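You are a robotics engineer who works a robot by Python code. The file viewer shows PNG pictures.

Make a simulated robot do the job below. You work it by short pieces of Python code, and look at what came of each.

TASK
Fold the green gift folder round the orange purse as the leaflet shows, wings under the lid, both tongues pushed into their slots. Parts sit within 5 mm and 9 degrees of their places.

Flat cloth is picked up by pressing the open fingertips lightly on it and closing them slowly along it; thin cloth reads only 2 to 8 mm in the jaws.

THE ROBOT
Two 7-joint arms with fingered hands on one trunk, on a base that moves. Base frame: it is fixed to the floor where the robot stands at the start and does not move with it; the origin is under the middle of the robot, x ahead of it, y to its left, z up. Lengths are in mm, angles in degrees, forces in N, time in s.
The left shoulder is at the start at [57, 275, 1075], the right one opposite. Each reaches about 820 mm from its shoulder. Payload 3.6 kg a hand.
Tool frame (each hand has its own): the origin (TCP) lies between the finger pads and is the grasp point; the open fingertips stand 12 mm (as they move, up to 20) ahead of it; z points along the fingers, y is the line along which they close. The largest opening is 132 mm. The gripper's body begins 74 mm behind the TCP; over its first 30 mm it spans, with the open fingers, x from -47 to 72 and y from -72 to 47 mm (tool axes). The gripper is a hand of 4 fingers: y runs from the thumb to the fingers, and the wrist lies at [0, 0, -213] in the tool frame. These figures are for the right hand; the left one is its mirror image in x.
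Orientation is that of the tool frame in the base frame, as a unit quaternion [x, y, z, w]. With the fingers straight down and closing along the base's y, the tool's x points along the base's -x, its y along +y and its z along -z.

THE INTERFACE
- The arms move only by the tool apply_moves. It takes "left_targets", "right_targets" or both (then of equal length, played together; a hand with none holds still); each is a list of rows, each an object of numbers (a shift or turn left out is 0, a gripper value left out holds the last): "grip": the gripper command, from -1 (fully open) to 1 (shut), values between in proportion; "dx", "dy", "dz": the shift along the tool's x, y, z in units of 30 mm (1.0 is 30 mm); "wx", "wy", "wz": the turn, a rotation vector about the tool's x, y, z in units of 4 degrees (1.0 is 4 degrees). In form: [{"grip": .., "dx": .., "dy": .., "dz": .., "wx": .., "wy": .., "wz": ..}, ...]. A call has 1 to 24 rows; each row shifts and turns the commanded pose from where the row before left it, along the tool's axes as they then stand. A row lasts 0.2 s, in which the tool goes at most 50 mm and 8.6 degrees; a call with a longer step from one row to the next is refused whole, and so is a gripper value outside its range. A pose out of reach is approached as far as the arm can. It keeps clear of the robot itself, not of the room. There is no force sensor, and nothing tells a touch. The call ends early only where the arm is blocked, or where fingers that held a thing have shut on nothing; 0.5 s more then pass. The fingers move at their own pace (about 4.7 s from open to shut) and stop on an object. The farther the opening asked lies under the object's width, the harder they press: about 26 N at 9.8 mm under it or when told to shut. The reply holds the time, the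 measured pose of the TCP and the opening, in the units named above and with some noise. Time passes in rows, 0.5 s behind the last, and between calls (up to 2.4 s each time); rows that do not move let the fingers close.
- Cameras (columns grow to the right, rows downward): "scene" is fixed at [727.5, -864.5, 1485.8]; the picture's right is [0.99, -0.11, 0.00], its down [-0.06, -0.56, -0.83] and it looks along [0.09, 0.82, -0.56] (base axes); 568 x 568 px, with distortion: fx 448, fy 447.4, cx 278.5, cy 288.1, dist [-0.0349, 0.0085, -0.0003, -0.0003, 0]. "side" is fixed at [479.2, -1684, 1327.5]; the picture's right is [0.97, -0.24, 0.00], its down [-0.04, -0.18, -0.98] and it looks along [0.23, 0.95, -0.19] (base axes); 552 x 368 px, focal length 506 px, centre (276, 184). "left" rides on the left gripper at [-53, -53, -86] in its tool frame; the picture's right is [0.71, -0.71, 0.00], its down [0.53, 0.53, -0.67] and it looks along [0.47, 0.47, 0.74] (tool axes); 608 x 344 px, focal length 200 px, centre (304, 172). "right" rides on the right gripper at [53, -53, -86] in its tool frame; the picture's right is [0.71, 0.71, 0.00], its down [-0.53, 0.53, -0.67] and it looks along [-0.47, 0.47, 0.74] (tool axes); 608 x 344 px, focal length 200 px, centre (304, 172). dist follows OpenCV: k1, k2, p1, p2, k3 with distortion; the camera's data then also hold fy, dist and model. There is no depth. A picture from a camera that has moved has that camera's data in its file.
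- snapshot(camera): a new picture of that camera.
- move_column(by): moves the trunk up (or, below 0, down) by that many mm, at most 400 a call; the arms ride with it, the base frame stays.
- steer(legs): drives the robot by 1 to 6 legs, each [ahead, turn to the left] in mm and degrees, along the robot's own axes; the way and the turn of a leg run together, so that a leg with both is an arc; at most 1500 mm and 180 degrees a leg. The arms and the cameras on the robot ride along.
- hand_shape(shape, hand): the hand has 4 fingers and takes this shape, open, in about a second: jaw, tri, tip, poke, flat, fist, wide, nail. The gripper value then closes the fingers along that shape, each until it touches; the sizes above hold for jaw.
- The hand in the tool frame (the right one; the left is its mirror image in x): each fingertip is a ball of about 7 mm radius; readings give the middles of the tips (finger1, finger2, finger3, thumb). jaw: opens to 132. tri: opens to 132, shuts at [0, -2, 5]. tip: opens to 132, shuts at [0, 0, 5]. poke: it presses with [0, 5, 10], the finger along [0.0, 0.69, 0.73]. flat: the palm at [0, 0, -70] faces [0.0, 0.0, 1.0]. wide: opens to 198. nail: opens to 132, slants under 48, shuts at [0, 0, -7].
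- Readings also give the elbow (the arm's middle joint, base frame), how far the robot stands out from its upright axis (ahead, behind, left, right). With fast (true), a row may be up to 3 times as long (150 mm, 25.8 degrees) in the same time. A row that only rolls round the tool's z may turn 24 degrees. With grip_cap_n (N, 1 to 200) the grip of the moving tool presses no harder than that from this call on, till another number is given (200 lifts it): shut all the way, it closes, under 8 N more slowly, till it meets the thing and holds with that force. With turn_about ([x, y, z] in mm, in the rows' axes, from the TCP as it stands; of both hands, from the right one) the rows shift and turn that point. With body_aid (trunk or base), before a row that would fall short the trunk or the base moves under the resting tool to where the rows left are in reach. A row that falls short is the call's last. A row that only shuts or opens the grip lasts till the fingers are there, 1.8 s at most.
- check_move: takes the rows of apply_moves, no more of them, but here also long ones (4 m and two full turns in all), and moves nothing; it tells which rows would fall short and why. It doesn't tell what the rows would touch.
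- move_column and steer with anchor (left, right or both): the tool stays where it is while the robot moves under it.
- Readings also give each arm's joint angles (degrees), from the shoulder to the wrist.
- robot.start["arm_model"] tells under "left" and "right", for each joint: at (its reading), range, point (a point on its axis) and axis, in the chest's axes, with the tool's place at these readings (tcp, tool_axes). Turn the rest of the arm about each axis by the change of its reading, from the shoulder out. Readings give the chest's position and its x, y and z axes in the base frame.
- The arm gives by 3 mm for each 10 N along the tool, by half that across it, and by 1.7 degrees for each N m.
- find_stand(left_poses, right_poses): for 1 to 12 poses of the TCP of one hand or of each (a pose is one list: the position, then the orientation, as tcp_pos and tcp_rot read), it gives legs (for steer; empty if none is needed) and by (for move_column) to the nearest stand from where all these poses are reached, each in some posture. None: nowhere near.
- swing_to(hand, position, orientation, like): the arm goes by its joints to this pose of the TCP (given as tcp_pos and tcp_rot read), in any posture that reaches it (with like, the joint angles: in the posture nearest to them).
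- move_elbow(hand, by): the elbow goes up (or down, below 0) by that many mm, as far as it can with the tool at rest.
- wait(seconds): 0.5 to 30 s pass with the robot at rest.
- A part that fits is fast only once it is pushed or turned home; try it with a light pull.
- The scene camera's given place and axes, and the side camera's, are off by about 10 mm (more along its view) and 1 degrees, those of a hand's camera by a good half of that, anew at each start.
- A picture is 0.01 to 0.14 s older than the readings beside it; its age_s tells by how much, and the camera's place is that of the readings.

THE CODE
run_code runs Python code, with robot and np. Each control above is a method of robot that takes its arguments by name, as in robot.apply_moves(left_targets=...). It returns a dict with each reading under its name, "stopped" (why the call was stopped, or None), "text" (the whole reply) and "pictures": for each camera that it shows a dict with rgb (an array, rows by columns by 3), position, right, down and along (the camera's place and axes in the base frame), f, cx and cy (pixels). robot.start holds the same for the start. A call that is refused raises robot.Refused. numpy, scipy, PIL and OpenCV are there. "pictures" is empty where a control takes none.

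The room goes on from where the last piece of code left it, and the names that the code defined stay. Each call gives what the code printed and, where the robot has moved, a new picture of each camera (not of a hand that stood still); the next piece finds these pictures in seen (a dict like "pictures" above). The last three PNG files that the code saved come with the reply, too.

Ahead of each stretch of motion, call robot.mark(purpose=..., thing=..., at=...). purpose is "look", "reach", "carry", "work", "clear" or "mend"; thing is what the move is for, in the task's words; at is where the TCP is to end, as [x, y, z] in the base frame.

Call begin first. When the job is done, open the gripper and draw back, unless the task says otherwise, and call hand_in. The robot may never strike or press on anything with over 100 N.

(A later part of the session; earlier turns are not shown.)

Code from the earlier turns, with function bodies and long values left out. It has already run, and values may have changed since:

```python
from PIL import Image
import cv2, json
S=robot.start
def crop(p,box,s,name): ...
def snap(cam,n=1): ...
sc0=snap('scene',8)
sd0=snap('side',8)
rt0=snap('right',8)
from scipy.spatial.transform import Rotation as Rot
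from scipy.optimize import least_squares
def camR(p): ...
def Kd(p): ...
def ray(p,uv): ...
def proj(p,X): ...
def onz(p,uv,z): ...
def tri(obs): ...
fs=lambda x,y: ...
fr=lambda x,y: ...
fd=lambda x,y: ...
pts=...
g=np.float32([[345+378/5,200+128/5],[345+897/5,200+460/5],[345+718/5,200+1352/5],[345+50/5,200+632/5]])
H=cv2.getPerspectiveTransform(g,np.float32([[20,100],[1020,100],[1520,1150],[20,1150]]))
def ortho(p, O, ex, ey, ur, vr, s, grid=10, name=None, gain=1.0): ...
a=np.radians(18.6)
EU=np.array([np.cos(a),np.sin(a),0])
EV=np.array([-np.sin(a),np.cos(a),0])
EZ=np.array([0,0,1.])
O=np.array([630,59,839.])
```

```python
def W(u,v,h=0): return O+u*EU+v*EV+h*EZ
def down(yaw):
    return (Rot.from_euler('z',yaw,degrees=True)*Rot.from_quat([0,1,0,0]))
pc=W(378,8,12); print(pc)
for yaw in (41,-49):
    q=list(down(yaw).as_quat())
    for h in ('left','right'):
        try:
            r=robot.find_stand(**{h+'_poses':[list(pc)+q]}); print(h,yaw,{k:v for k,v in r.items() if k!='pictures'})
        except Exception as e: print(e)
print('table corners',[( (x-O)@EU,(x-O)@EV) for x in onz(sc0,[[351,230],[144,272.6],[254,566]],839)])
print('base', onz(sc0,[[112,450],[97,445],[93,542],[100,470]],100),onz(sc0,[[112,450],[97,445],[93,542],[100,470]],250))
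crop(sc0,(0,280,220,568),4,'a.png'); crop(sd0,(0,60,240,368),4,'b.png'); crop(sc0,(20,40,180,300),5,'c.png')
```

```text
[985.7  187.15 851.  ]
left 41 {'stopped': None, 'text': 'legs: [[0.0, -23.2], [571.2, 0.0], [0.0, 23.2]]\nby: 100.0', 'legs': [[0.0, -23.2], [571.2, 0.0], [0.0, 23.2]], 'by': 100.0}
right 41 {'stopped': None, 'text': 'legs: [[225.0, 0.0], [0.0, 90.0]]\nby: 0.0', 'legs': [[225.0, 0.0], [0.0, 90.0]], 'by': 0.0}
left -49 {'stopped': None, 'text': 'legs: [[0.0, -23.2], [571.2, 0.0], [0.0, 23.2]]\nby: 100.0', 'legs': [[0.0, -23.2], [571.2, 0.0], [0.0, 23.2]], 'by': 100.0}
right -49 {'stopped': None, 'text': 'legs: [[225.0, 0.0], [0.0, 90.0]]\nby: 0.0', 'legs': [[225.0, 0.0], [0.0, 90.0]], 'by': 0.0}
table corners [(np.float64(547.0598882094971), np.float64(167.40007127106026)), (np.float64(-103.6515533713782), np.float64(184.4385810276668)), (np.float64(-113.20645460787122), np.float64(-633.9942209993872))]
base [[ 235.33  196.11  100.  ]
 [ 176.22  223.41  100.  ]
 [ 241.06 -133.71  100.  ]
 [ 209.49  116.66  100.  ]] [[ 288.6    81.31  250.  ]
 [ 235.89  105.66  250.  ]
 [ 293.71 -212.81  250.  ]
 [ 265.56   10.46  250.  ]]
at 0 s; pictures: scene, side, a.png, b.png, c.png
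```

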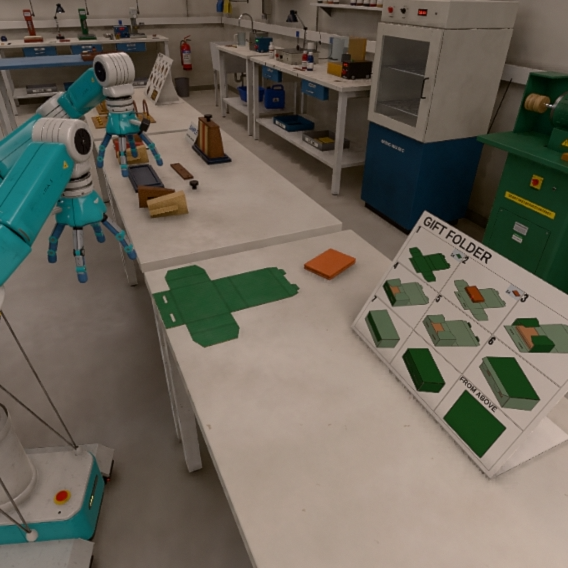

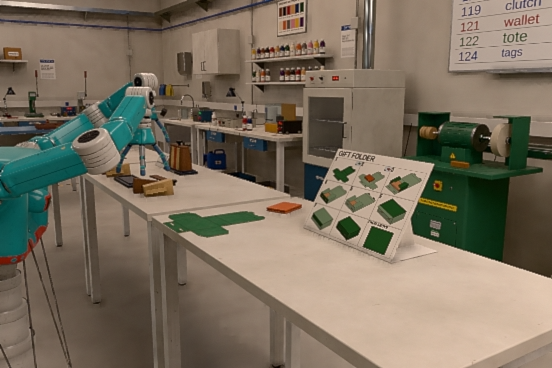

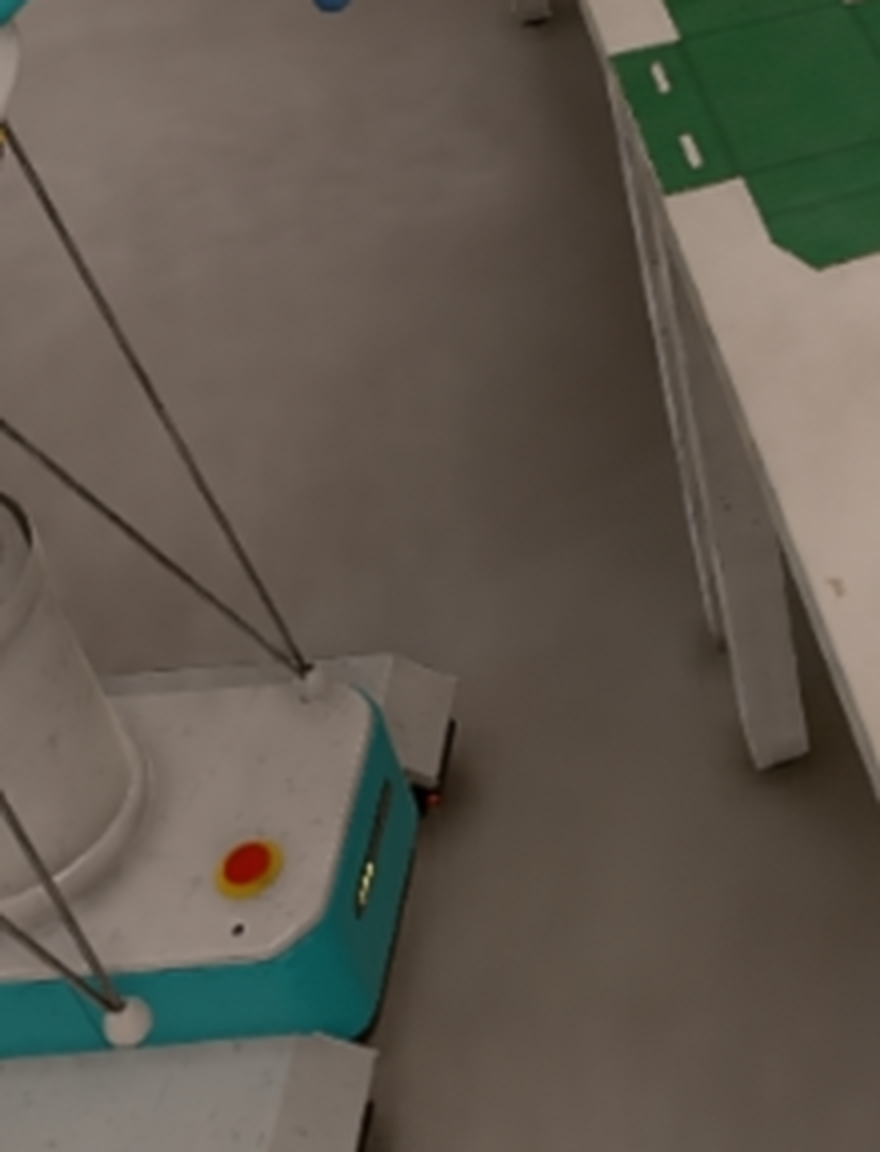

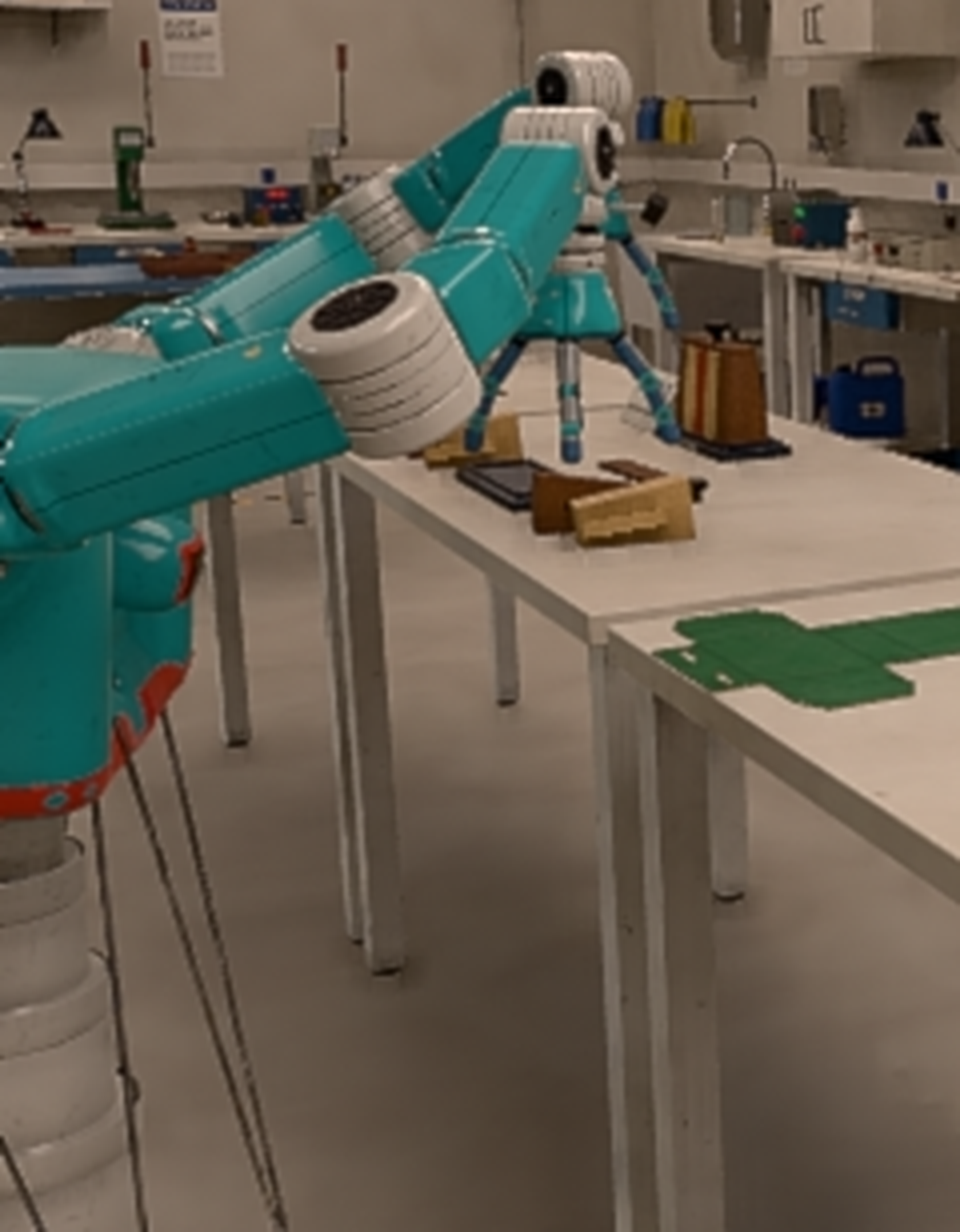

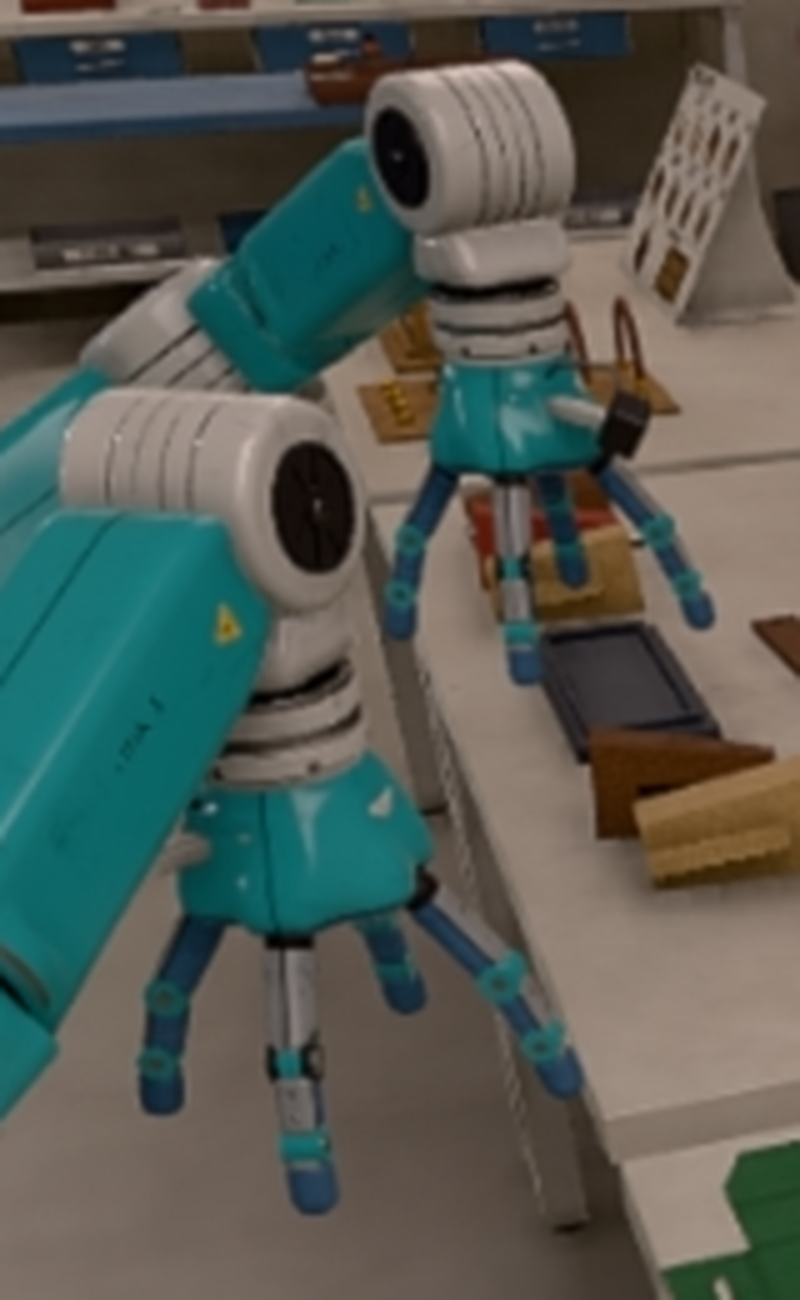

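```python
lf0=snap('left',8)
def montage(items,name,cols=2):
    ims=[]
    for p,box,s in items:
        im=Image.fromarray(p['rgb'] if isinstance(p,dict) else p).crop(box); ims.append(im.resize((int(im.width*s),int(im.height*s)),Image.BICUBIC))
    w=max(i.width for i in ims);h=max(i.height for i in ims); rows=(len(ims)+cols-1)//cols
    M=Image.new('RGB',(w*cols,h*rows))
    for k,i in enumerate(ims): M.paste(i,((k%cols)*w,(k//cols)*h))
    M.save(name)
def gam(p,g=.6): return (255*(np.asarray(p.get('rgbf',p['rgb']))/255.)**g).astype(np.uint8)
montage([(gam(lf0),(115,10,215,110),5),(gam(lf0),(395,10,495,110),5),(gam(lf0),(195,190,265,260),7),(gam(rt0),(140,35,230,125),5.5),(gam(rt0),(385,35,475,125),5.5),(gam(rt0),(340,190,410,260),7)],'a.png',3)
crop(gam(sd0),(105,125,185,185),14,'b.png')
```

```text
at 0 s; pictures: a.png, b.png
```

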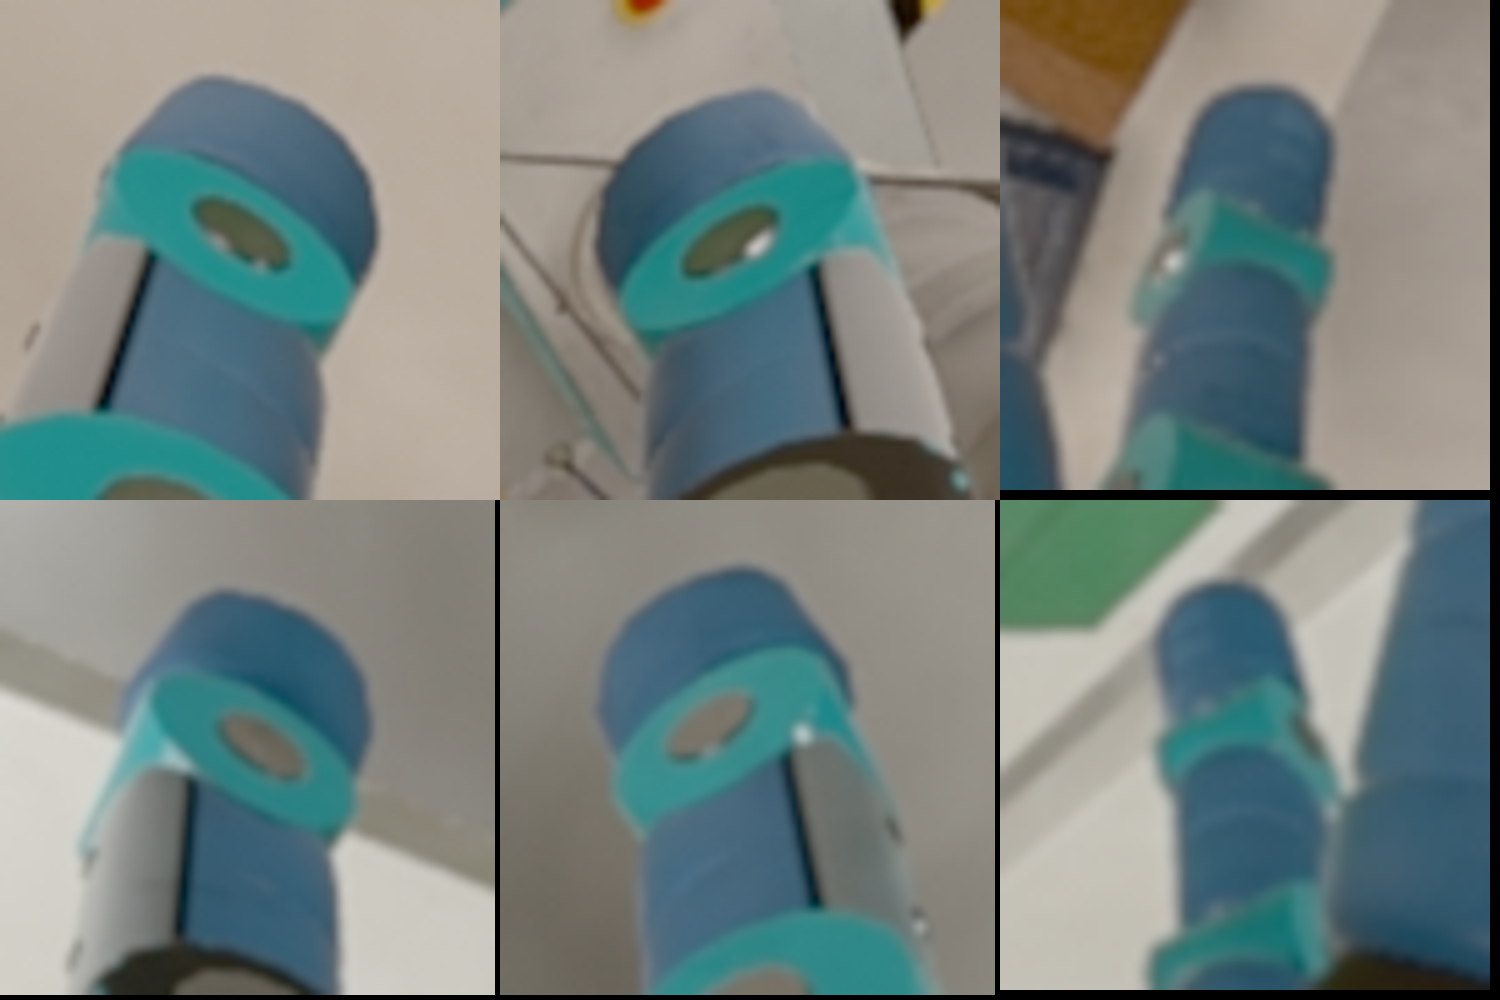

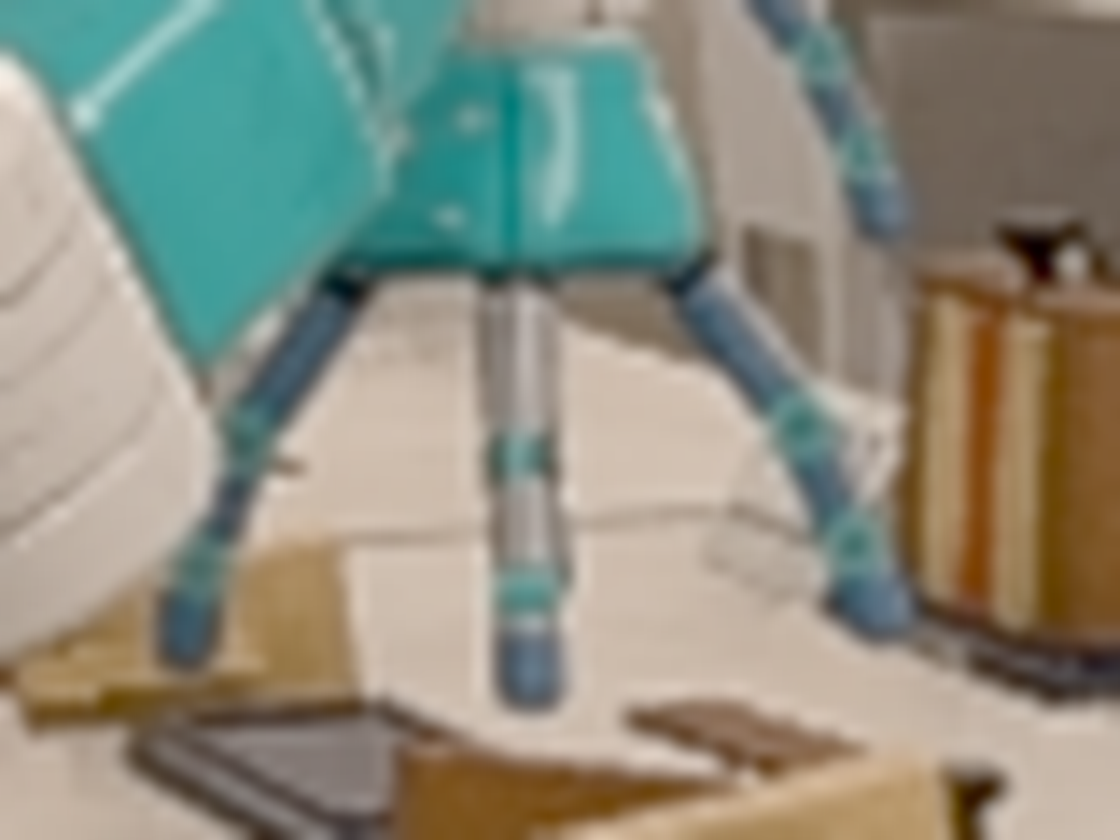

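```python
r=robot.snapshot(camera='right'); print({k:v for k,v in r.items() if k!='pictures'})
for i in range(5):
    p=robot.snapshot(camera='right')['pictures']['right']; print(p['position'],p['along'].round(4).tolist(),p['age_s'])
AM=S['arm_model']
def fk(h,q,full=False):
    m=AM[h]; R=np.eye(3); t=np.zeros(3); P=[];A=[]
    for i in range(7):
        a=np.array(m['axis'][i]); a/=np.linalg.norm(a); p=np.array(m['point'][i])
        P.append(R@p+t);A.append(R@a)
        Ri=Rot.from_rotvec(a*np.radians(q[i]-m['at'][i])).as_matrix(); t=R@(p-Ri@p)+t; R=R@Ri
    pos=R@np.array(m['tcp'])+t; Rt=R@np.array(m['tool_axes']).T
    return (pos,Rt,np.array(P),np.array(A)) if full else (pos,Rt)
CR=np.array(S['chest axes']).T; CP=np.array(S['chest position'])
for h in('left','right'):
    p,R=fk(h,S[h+'_joint angles']); print(CR@p+CP,(CR@R).round(3).tolist())
print([m for m in dir(robot) if not m.startswith('_')])
print(robot.check_move(right_targets=[{'dx':-1}])['text'])
print('leg',[((x-O)@EU,(x-O)@EV) for x in onz(sc0,[[189.5,472.5],[202,468],[179,442]],0)])
v=ray(sd0,[[50,200],[47,228],[20,272],[28,300]]); print(sd0['position']+v*((0-sd0['position'][1])/v[:,1])[:,None])
```

```text
{'stopped': None, 'text': 'taken', 'taken': ''}
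[ 406.9 -152.  1166. ] [0.4722, 0.4708, -0.7452] 0.028
[ 406.9 -152.  1166. ] [0.4722, 0.4708, -0.7452] 0.028
[ 406.9 -152.  1166. ] [0.4722, 0.4708, -0.7452] 0.028
[ 406.9 -152.  1166. ] [0.4722, 0.4708, -0.7452] 0.028
[ 406.9 -152.  1166. ] [0.4722, 0.4708, -0.7452] 0.028
[ 473.88  282.6  1132.02] [[-1.0, -0.0, 0.001], [-0.0, 1.0, -0.001], [-0.001, -0.001, -1.0]]
[ 458.16  -97.46 1082.13] [[-1.0, -0.0, 0.0], [-0.0, 1.0, 0.001], [-0.0, 0.001, -1.0]]
['Refused', 'start']
every row is in reach
right fingertips at the last pose, as now bent (base frame): [[416.0, -99.0, 1076.0], [488.0, -27.0, 1076.0], [560.0, -99.0, 1076.0], [488.0, -172.0, 1076.0]]
leg [(np.float64(-91.41402187290285), np.float64(120.68054875079848)), (np.float64(-43.815775468170926), np.float64(119.74063647435821)), (np.float64(-92.65023640881324), np.float64(269.02584646089525))]
[[153.1    0.   974.23]
 [137.04   0.   883.6 ]
 [ 45.67   0.   743.95]
 [ 60.9    0.   646.89]]
at 0 s; pictures: scene, side
```

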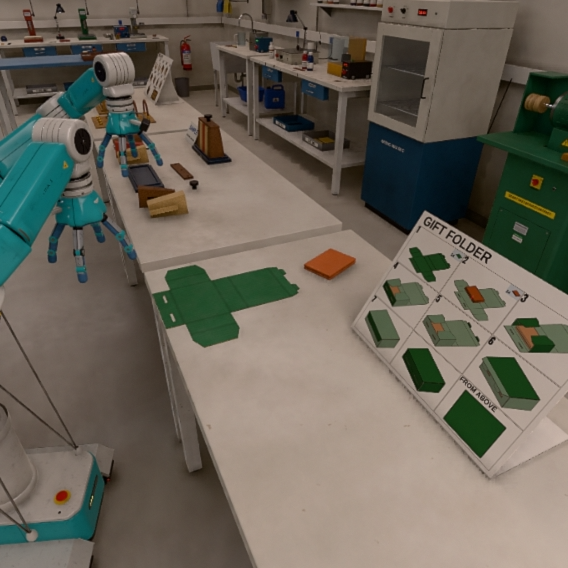

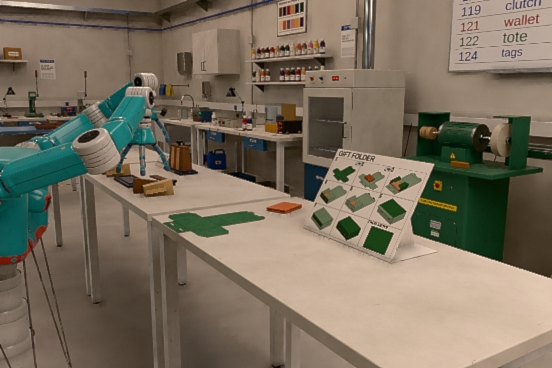

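```python
LOG=[]; est={}; last={}
def meas(r,h): return np.array(r[h+'_tcp_pos'],float),Rot.from_quat(r[h+'_tcp_rot'])
def L(x): 
    d=np.array(x)-O; return np.stack([d@EU,d@EV,d@EZ],-1)
def reset(r):
    global last
    last={**last,**r}
    for h in('left','right'): est[h]=meas(r,h)
def show(r,hs=('left','right')):
    print('t',r.get('t'),'stopped',r['stopped'],'base',r.get('robot x, y, heading'),'chest',r.get('chest position'))
    for h in hs:
        p,R=meas(r,h)
        print(' ',h,'uvh',L(p),'err',L(p)-L(est[h][0]),'rot err',np.degrees((R*est[h][1].inv()).as_rotvec()),'w',r[h+'_gripper_width'],'q',r[h+'_joint angles'],'\n    tips',r[h+'_fingertips'])
reset(S)
VIEWS=[('scene',sc0),('side',sd0),('right',rt0)]
robot.mark(purpose='reach',thing='orange purse',at=[986,187,853])
r=robot.steer(legs=[[175,0]]); reset(r); show(r); print(r['text'])
rt1=snap('right',4); lf1=snap('left',4); sc1=snap('scene',4); R1=r
```

```text
t 2.0 stopped None base [176.9, -1.3, -0.2] chest [195.0, -0.4, 1051.0]
  left uvh [ 93.97 202.72 290.5 ] err [0. 0. 0.] rot err [0. 0. 0.] w 131.9 q [111.3, 64.5, -66.8, 80.1, -68.2, 115.3, -43.5] 
    tips [[-72.2, 0.4, 5.0], [0.2, 72.3, 4.6], [72.5, 0.2, 5.2], [-0.2, -73.4, 4.9]]
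  right uvh [ -45.6  -152.42  241.5 ] err [0. 0. 0.] rot err [0. 0. 0.] w 131.9 q [104.5, 38.3, -53.0, 82.1, 103.0, -115.3, -18.3] 
    tips [[71.3, -0.1, 4.8], [0.0, 72.3, 5.0], [-72.0, -0.2, 5.3], [-0.6, -73.2, 5.2]]
t: 2.0
left_tcp_pos: [654.4, 281.1, 1129.5]
left_tcp_rot: [0.003, 1.0, 0.0, -0.001]
left_gripper_width: 131.9
left_shape: jaw
left_fingertips: [[-72.2, 0.4, 5.0], [0.2, 72.3, 4.6], [72.5, 0.2, 5.2], [-0.2, -73.4, 4.9]]
left_joint angles: [111.3, 64.5, -66.8, 80.1, -68.2, 115.3, -43.5]
left_elbow: [458.3, 445.1, 1211.4]
right_tcp_pos: [635.4, -100.0, 1080.5]
right_tcp_rot: [0.003, 1.0, 0.0, -0.001]
right_gripper_width: 131.9
right_shape: jaw
right_fingertips: [[71.3, -0.1, 4.8], [0.0, 72.3, 5.0], [-72.0, -0.2, 5.3], [-0.6, -73.2, 5.2]]
right_joint angles: [104.5, 38.3, -53.0, 82.1, 103.0, -115.3, -18.3]
right_elbow: [529.0, -333.6, 1167.9]
trunk travel left (down, up): [-328.0, 348.0]
robot x, y, heading: [176.9, -1.3, -0.2]
stands out: [556.0, 256.0, 516.0, 407.0]
chest position: [195.0, -0.4, 1051.0]
chest axes: [[0.9971, -0.0047, -0.0765], [0.0047, 1.0, 0.0], [0.0765, -0.0003, 0.9971]]
at 2 s; pictures: scene, right, left, side
```

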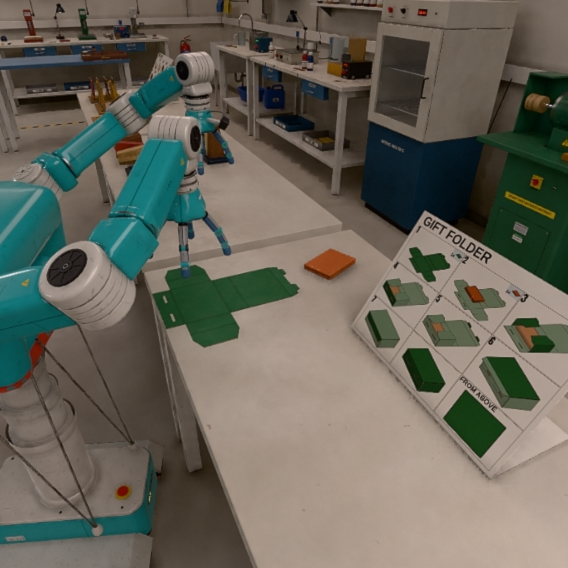

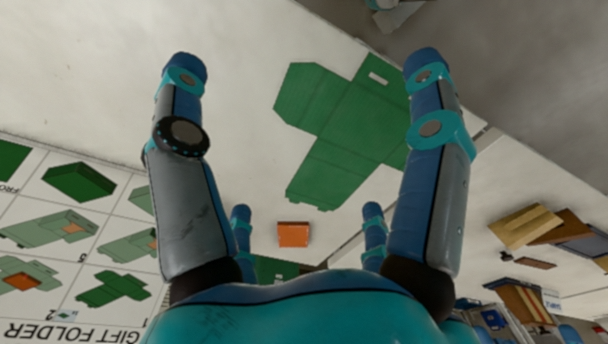

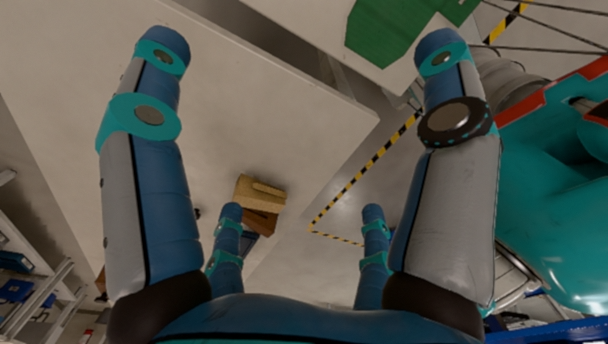

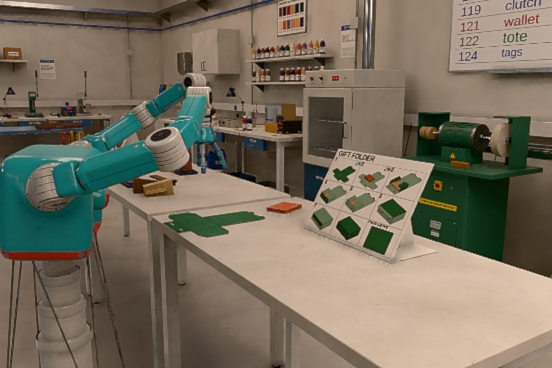

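```python
VIEWS+=[('right',rt1),('left',lf1)]
def chest(r):
    M=np.array(r['chest axes']).T; u,_,vt=np.linalg.svd(M); return np.array(r['chest position'],float),u@vt
def chest_at(x,y,hd,dz=0):
    Rz=Rot.from_euler('z',hd,degrees=True).as_matrix(); return np.array([x,y,dz])+Rz@np.array([17.5,0.5,1051]),Rz@CR
def fkw(h,r):
    c,M=chest(r); p,R=fk(h,r[h+'_joint angles']); return M@p+c,Rot.from_matrix(M@R)
def ik(h,p,R,q0,ch,margin=3,reg=0.02):
    c,M=ch; pt=M.T@(p-c); Rt=M.T@R.as_matrix(); rg=np.array(AM[h]['range'])
    lo,hi=rg[:,0]+margin,rg[:,1]-margin; q0=np.clip(q0,lo+1e-3,hi-1e-3)
    def f(q):
        pp,RR=fk(h,q); return np.r_[pp-pt,200*Rot.from_matrix(RR@Rt.T).as_rotvec(),reg*(q-q0)]
    def J(q):
        pp,RR,Pj,A=fk(h,q,True); k=np.pi/180
        return np.vstack([np.cross(A,pp-Pj).T*k,200*A.T*k,reg*np.eye(7)])
    s=least_squares(f,q0,J,bounds=(lo,hi),max_nfev=60); return s.x,np.linalg.norm(s.fun[:6])
def iks(h,p,R,ch,n=12):
    rg=np.array(AM[h]['range']); rng=np.random.default_rng(0); out=[]
    for i in range(n):
        q,e=ik(h,p,R,rng.uniform(rg[:,0],rg[:,1]),ch,reg=.002)
        if e<1: out.append(q)
    return out
for h in('left','right'): print(h,fkw(h,R1)[0],meas(R1,h)[0])
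print(rt1['position'],lf1['position'])
for hd in(65,72,78,85):
    print(hd,*ik('right',pc,down(41),np.array(R1['right_joint angles']),chest_at(177,-1,hd)))
ortho(lf1,O,EU,EV,(-130,170),(60,300),4,name='a.png',gain=1.4)
ortho(rt1,O,EU,EV,(-130,470),(-220,260),2.5,name='b.png',gain=1.3);
```

```text
left [ 653.4   278.53 1132.05] [ 654.4  281.1 1129.5]
right [ 635.77 -101.58 1082.21] [ 635.4 -100.  1080.5]
[ 584.1 -153.5 1165.7] [ 708.6  226.8 1215.9]
65 [ 70.91  71.01 -62.88  34.32  91.84 -89.55 -87.61] 0.03302304711500509
72 [ 59.94  86.64 -62.49  48.23 100.58 -85.6  -83.42] 0.01479299005132755
78 [ 55.99  98.68 -72.96  55.19 113.27 -78.43 -84.49] 0.017913709022092404
85 [ 62.3  109.77 -95.04  59.86 126.24 -70.78 -89.61] 0.023204886510996385
at 2 s; pictures: a.png, b.png
```

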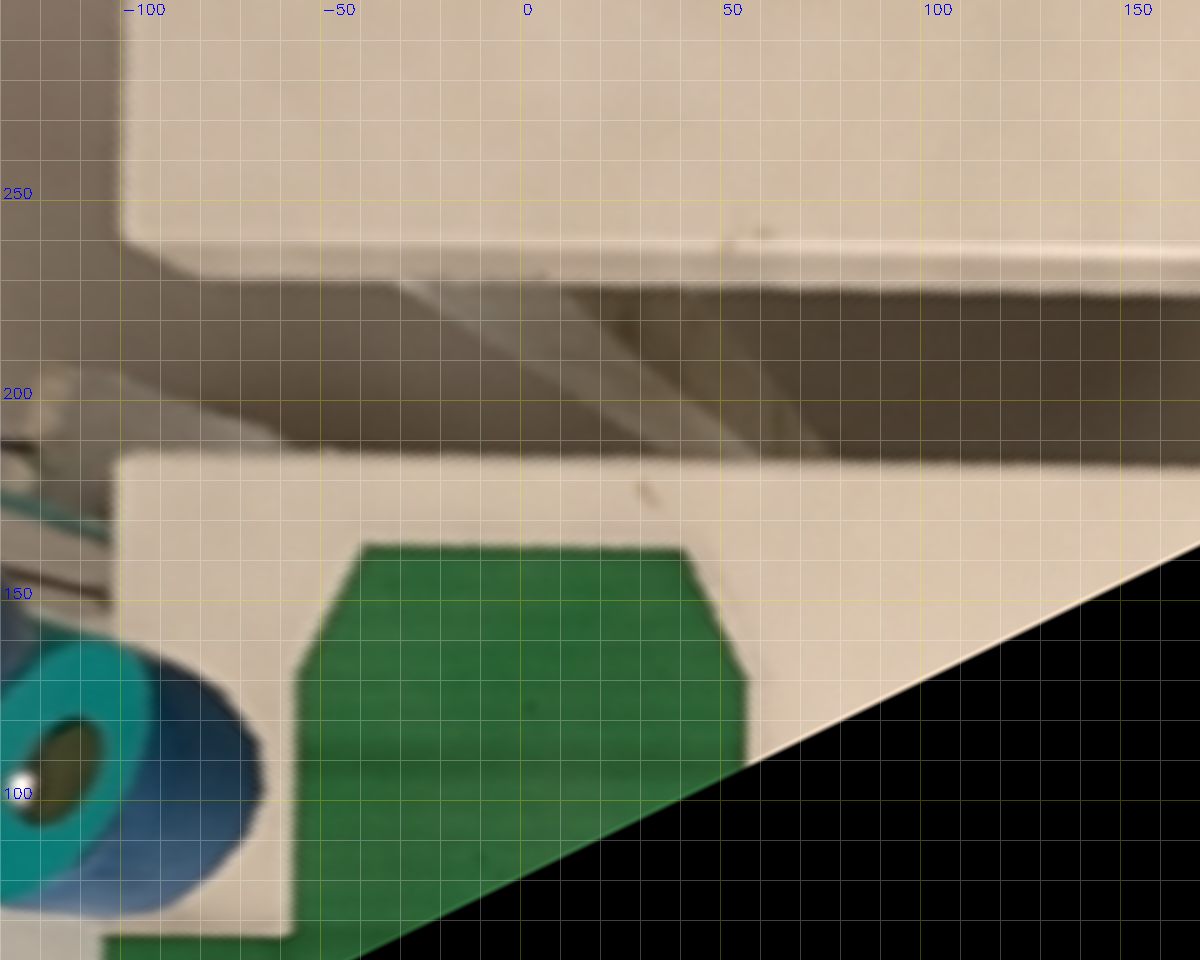

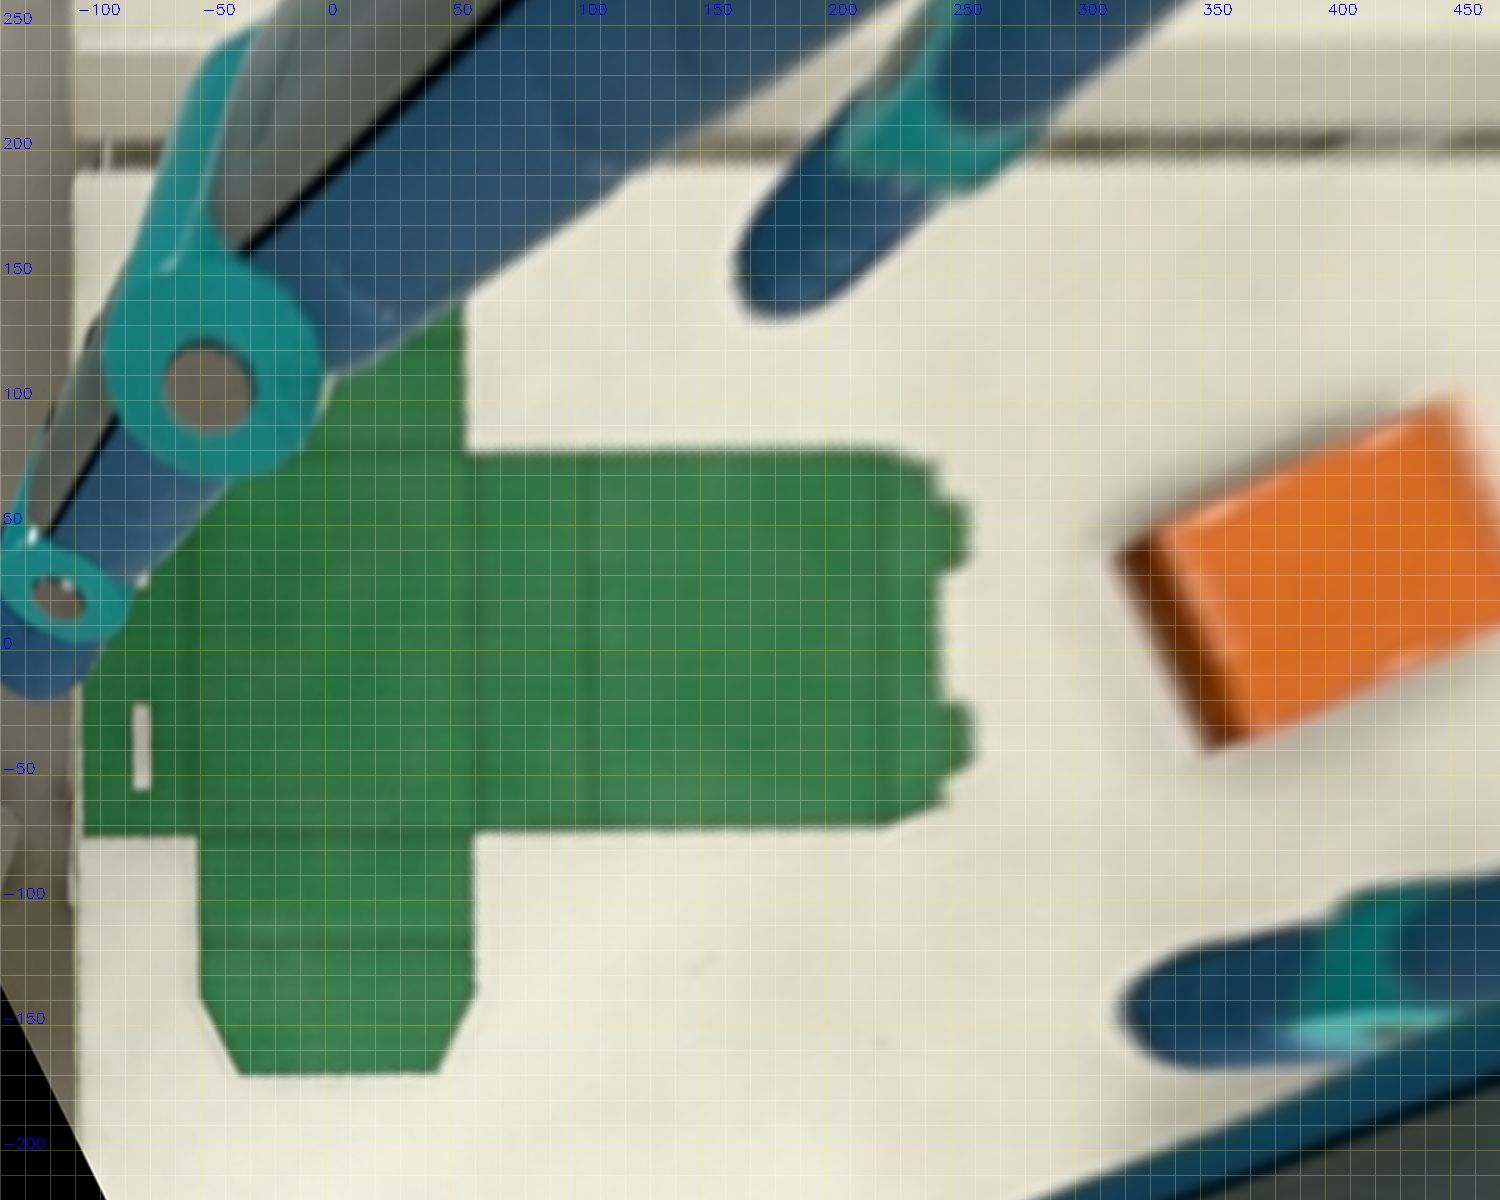

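```python
r=robot.steer(legs=[[0,68]]); reset(r); show(r); R2=r
rt2=snap('right',4); lf2=snap('left',4); sc2=snap('scene',4)
CAMOFF={'right':np.array([53.,-53,-86]),'left':np.array([-53.,-53,-86])}
s2=np.sqrt(.5); ca=np.array([-53,53,83.6]); ca=ca/np.linalg.norm(ca)
def camtool(h):
    al=ca*np.array([1 if h=='right' else -1,1,1]); ri=np.array([s2,s2 if h=='right' else -s2,0]); return np.array([ri,np.cross(al,ri),al]).T
def tcp_from_cam(h,p):
    R=camR(p)@camtool(h).T; return p['position']-R@CAMOFF[h],Rot.from_matrix(R)
for h,ps in(('right',(rt0,rt1,rt2)),('left',(lf0,lf1,lf2))):
    for p,rr in zip(ps,(S,R1,R2)):
        a_,b_,c_=tcp_from_cam(h,p),meas(rr,h),fkw(h,rr)
        print(h,a_[0],b_[0]-a_[0],c_[0]-a_[0],np.degrees((b_[1].inv()*a_[1]).as_rotvec()),np.degrees((c_[1].inv()*a_[1]).as_rotvec()))
```

```text
t 6.0 stopped None base [229.2, -21.4, 66.7] chest [236.0, -6.2, 1051.0]
  left uvh [-298.04  593.57  290.6 ] err [0. 0. 0.] rot err [0. 0. 0.] w 131.9 q [111.2, 64.8, -66.8, 80.3, -68.2, 115.3, -43.6] 
    tips [[-72.2, 0.4, 5.0], [0.2, 72.3, 4.6], [72.5, 0.2, 5.2], [-0.2, -73.4, 4.9]]
  right uvh [-27.36 327.85 239.9 ] err [0. 0. 0.] rot err [0. 0. 0.] w 131.9 q [104.6, 38.0, -53.0, 82.0, 103.0, -115.2, -18.1] 
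    tips [[71.3, -0.1, 4.8], [0.0, 72.3, 5.0], [-72.0, -0.2, 5.3], [-0.6, -73.2, 5.2]]
right [ 459.92  -99.14 1079.93] [ 0.78  0.74 -0.73] [-1.75  1.68  2.2 ] [ 0.05 -0.09  0.06] [0.1  0.05 0.08]
right [ 637.24 -100.61 1079.72] [-1.84  0.61  0.78] [-1.47 -0.97  2.49] [-0.08 -0.05 -0.09] [-0.14  0.07 -0.01]
right [ 502.19  362.32 1079.89] [-2.69 -1.32 -0.99] [-3.2  -1.91  2.28] [-0.03 -0.14 -0.1 ] [0.01 0.02 0.06]
left [ 475.86  281.32 1129.74] [-0.46  0.58  0.36] [-1.96  1.28  2.28] [-0.04 -0.    0.03] [0.01 0.14 0.05]
left [ 655.74  280.14 1130.02] [-1.34  0.96 -0.52] [-2.34 -1.61  2.02] [-0.03 -0.02 -0.03] [-0.05  0.05 -0.04]
left [ 159.55  526.22 1129.61] [-1.35  0.28 -0.01] [-3.01 -1.15  1.87] [-0.03  0.06 -0.16] [-0.01  0.16 -0.08]
at 6 s; pictures: scene, right, left, side
```

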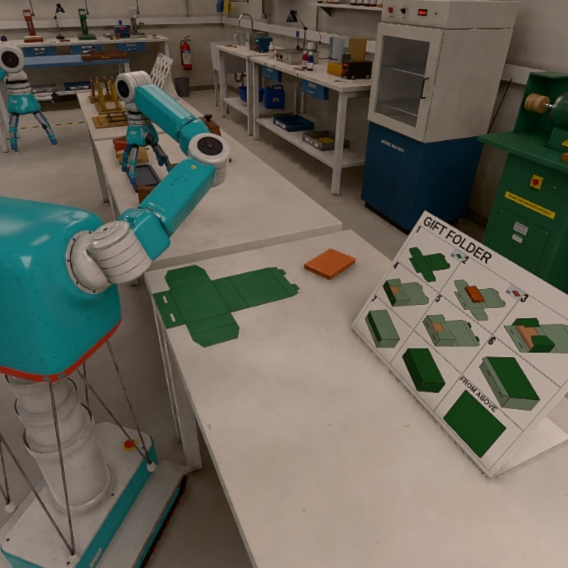

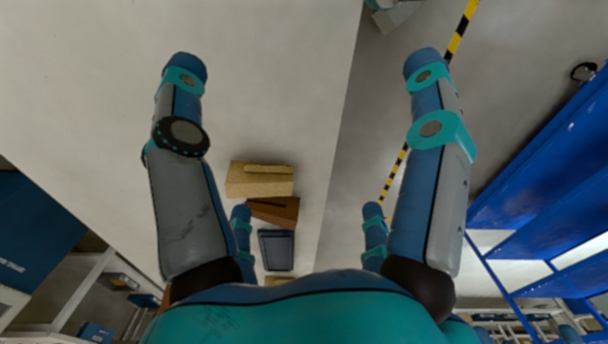

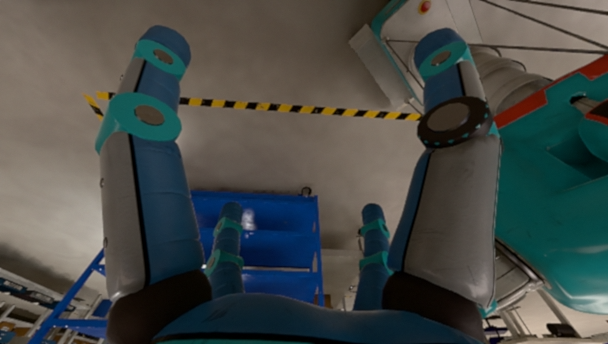

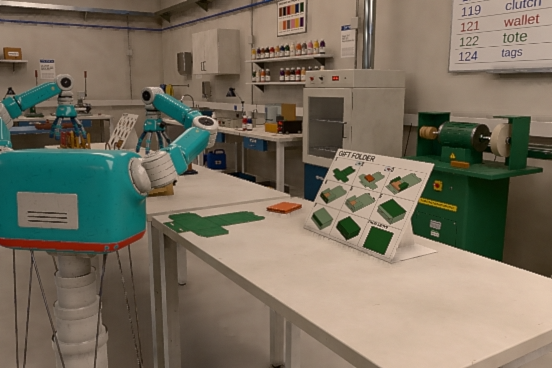

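```python
from scipy.spatial.transform import Slerp, RotationSpline
from scipy.interpolate import CubicSpline, PchipInterpolator
def cur(h):
    return tcp_from_cam(h,robot.snapshot(camera=h)['pictures'][h])
def sync(hs=('left','right')):
    for h in hs: est[h]=cur(h)
def rows_from(start,poses,grips=None):
    p,R=start; rows=[]
    for i,(p1,R1_) in enumerate(poses):
        d=R.inv().apply(p1-p)/30; w=np.degrees((R.inv()*R1_).as_rotvec())/4
        row=dict(dx=d[0],dy=d[1],dz=d[2],wx=w[0],wy=w[1],wz=w[2]); row={k:float(round(v,5)) for k,v in row.items()}
        if grips is not None:
            g=grips if np.isscalar(grips) else grips[i]
            if g is not None: row['grip']=float(g)
        rows.append(row); p,R=p1,R1_
    return rows
def dense(start,wps,N=400):
    ps=[start]+list(wps)
    d=[max(np.linalg.norm(b[0]-a[0]),np.degrees((a[1].inv()*b[1]).magnitude())*5.5,1e-3) for a,b in zip(ps[:-1],ps[1:])]
    s=np.r_[0,np.cumsum(d)]; t=np.linspace(0,s[-1],N)
    P=PchipInterpolator(s,np.array([x[0] for x in ps]))(t); Rs=Slerp(s,Rot.concatenate([x[1] for x in ps]))(np.clip(t,0,s[-1]))
    return P,Rs
def prof(n):
    k=min(3,max(1,n//3)); v=np.minimum(1,np.minimum(np.arange(1,n+1),np.arange(n,0,-1))/(k+.0+ (1 if n>2 else 0))); return np.cumsum(v)/v.sum()
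def path(start,wps,v=40,w=7.5,n=None):
    P,Rs=dense(start,wps)
    c=np.maximum(np.linalg.norm(np.diff(P,axis=0),axis=1)/v,np.degrees((Rs[:-1].inv()*Rs[1:]).magnitude())/w)+1e-9; c=np.r_[0,np.cumsum(c)]
    if n is None:
        n=1
        while np.diff(np.r_[0,prof(n)]).max()*c[-1]>1.001: n+=1
    idx=np.interp(prof(n)*c[-1],c,np.arange(len(c))); sl=Slerp(np.arange(len(c)),Rs)
    return [(np.array([np.interp(i,np.arange(len(c)),P[:,k]) for k in range(3)]),sl(i)) for i in idx]
def G(width,mx=132.): return float(np.clip(1-2*width/mx,-1,1))
def check(left=None,right=None):
    kw={h+'_targets':rows_from(est[h],ps) for h,ps in(('left',left),('right',right)) if ps}
    for k in kw:
        if len(kw[k])>24:
            h=k.split('_')[0]; ps={'left':left,'right':right}[h]; ii=np.linspace(0,len(ps)-1,24).round().astype(int); kw[k]=rows_from(est[h],[ps[i] for i in ii])
    t=robot.check_move(**kw)['text']; print(t); return t.startswith('every row is in reach')
def play(left=None,right=None,gl=None,gr=None,quiet=False,**kw):
    global last
    ps={h:x for h,x in(('left',left),('right',right)) if x}; gs={'left':gl,'right':gr}
    rows={h:rows_from(est[h],x,gs[h]) for h,x in ps.items()}; n=len(next(iter(rows.values())))
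    k=int(np.ceil(n/24)); ed=np.linspace(0,n,k+1).round().astype(int)
    for a,b in zip(ed[:-1],ed[1:]):
        r=robot.apply_moves(**{h+'_targets':x[a:b] for h,x in rows.items()},**kw)
        for h in ps: est[h]=ps[h][b-1]
        last={**last,**r}; LOG.append({k:v for k,v in r.items() if k!='pictures'})
        if r['stopped']: print('STOPPED',r['stopped']); break
    if not quiet: rep(r,ps)
    return r
def rep(r,hs=('left','right')):
    extra=[l for l in r['text'].split('\n') if not l.startswith(('left_','right_','t:','trunk travel','robot x','stands out','chest'))]
    print('t',r.get('t'),'chest',r.get('chest position'),extra if extra else '')
    for h in hs:
        p,R=cur(h); e=np.degrees((R*est[h][1].inv()).as_rotvec())
        print(' ',h,'uvh',L(p),'err',L(p)-L(est[h][0]),'rot err',np.array([e@EU,e@EV,e[2]]),'w',r[h+'_gripper_width'],'q',r[h+'_joint angles'],'\n    tips',r[h+'_fingertips'])
sync()
pp=path(est['right'],[(W(300,25,140),down(41))])
if check(right=pp):
    play(right=pp); rt3=snap('right',4); sc3=snap('scene',4); sd3=snap('side',4); R3=dict(last)
```

```text
every row is in reach
right fingertips at the last pose, as now bent (base frame): [[851.0, 130.0, 975.0], [858.0, 231.0, 975.0], [959.0, 224.0, 975.0], [953.0, 122.0, 975.0]]
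t 9.5 chest [236.3, -6.3, 1051.2] ["right joints allow a turn about the tool's z of: [220.0, -110.0]"]
  right uvh [299.91  23.04 139.24] err [-0.09 -1.96 -0.76] rot err [-0.09  0.1  -0.05] w 131.9 q [87.8, 93.9, -74.3, 82.5, 104.5, -97.1, -55.1] 
    tips [[71.3, -0.1, 4.8], [0.0, 72.3, 5.0], [-72.0, -0.2, 5.3], [-0.6, -73.2, 5.2]]
at 10 s; pictures: scene, right, side
```

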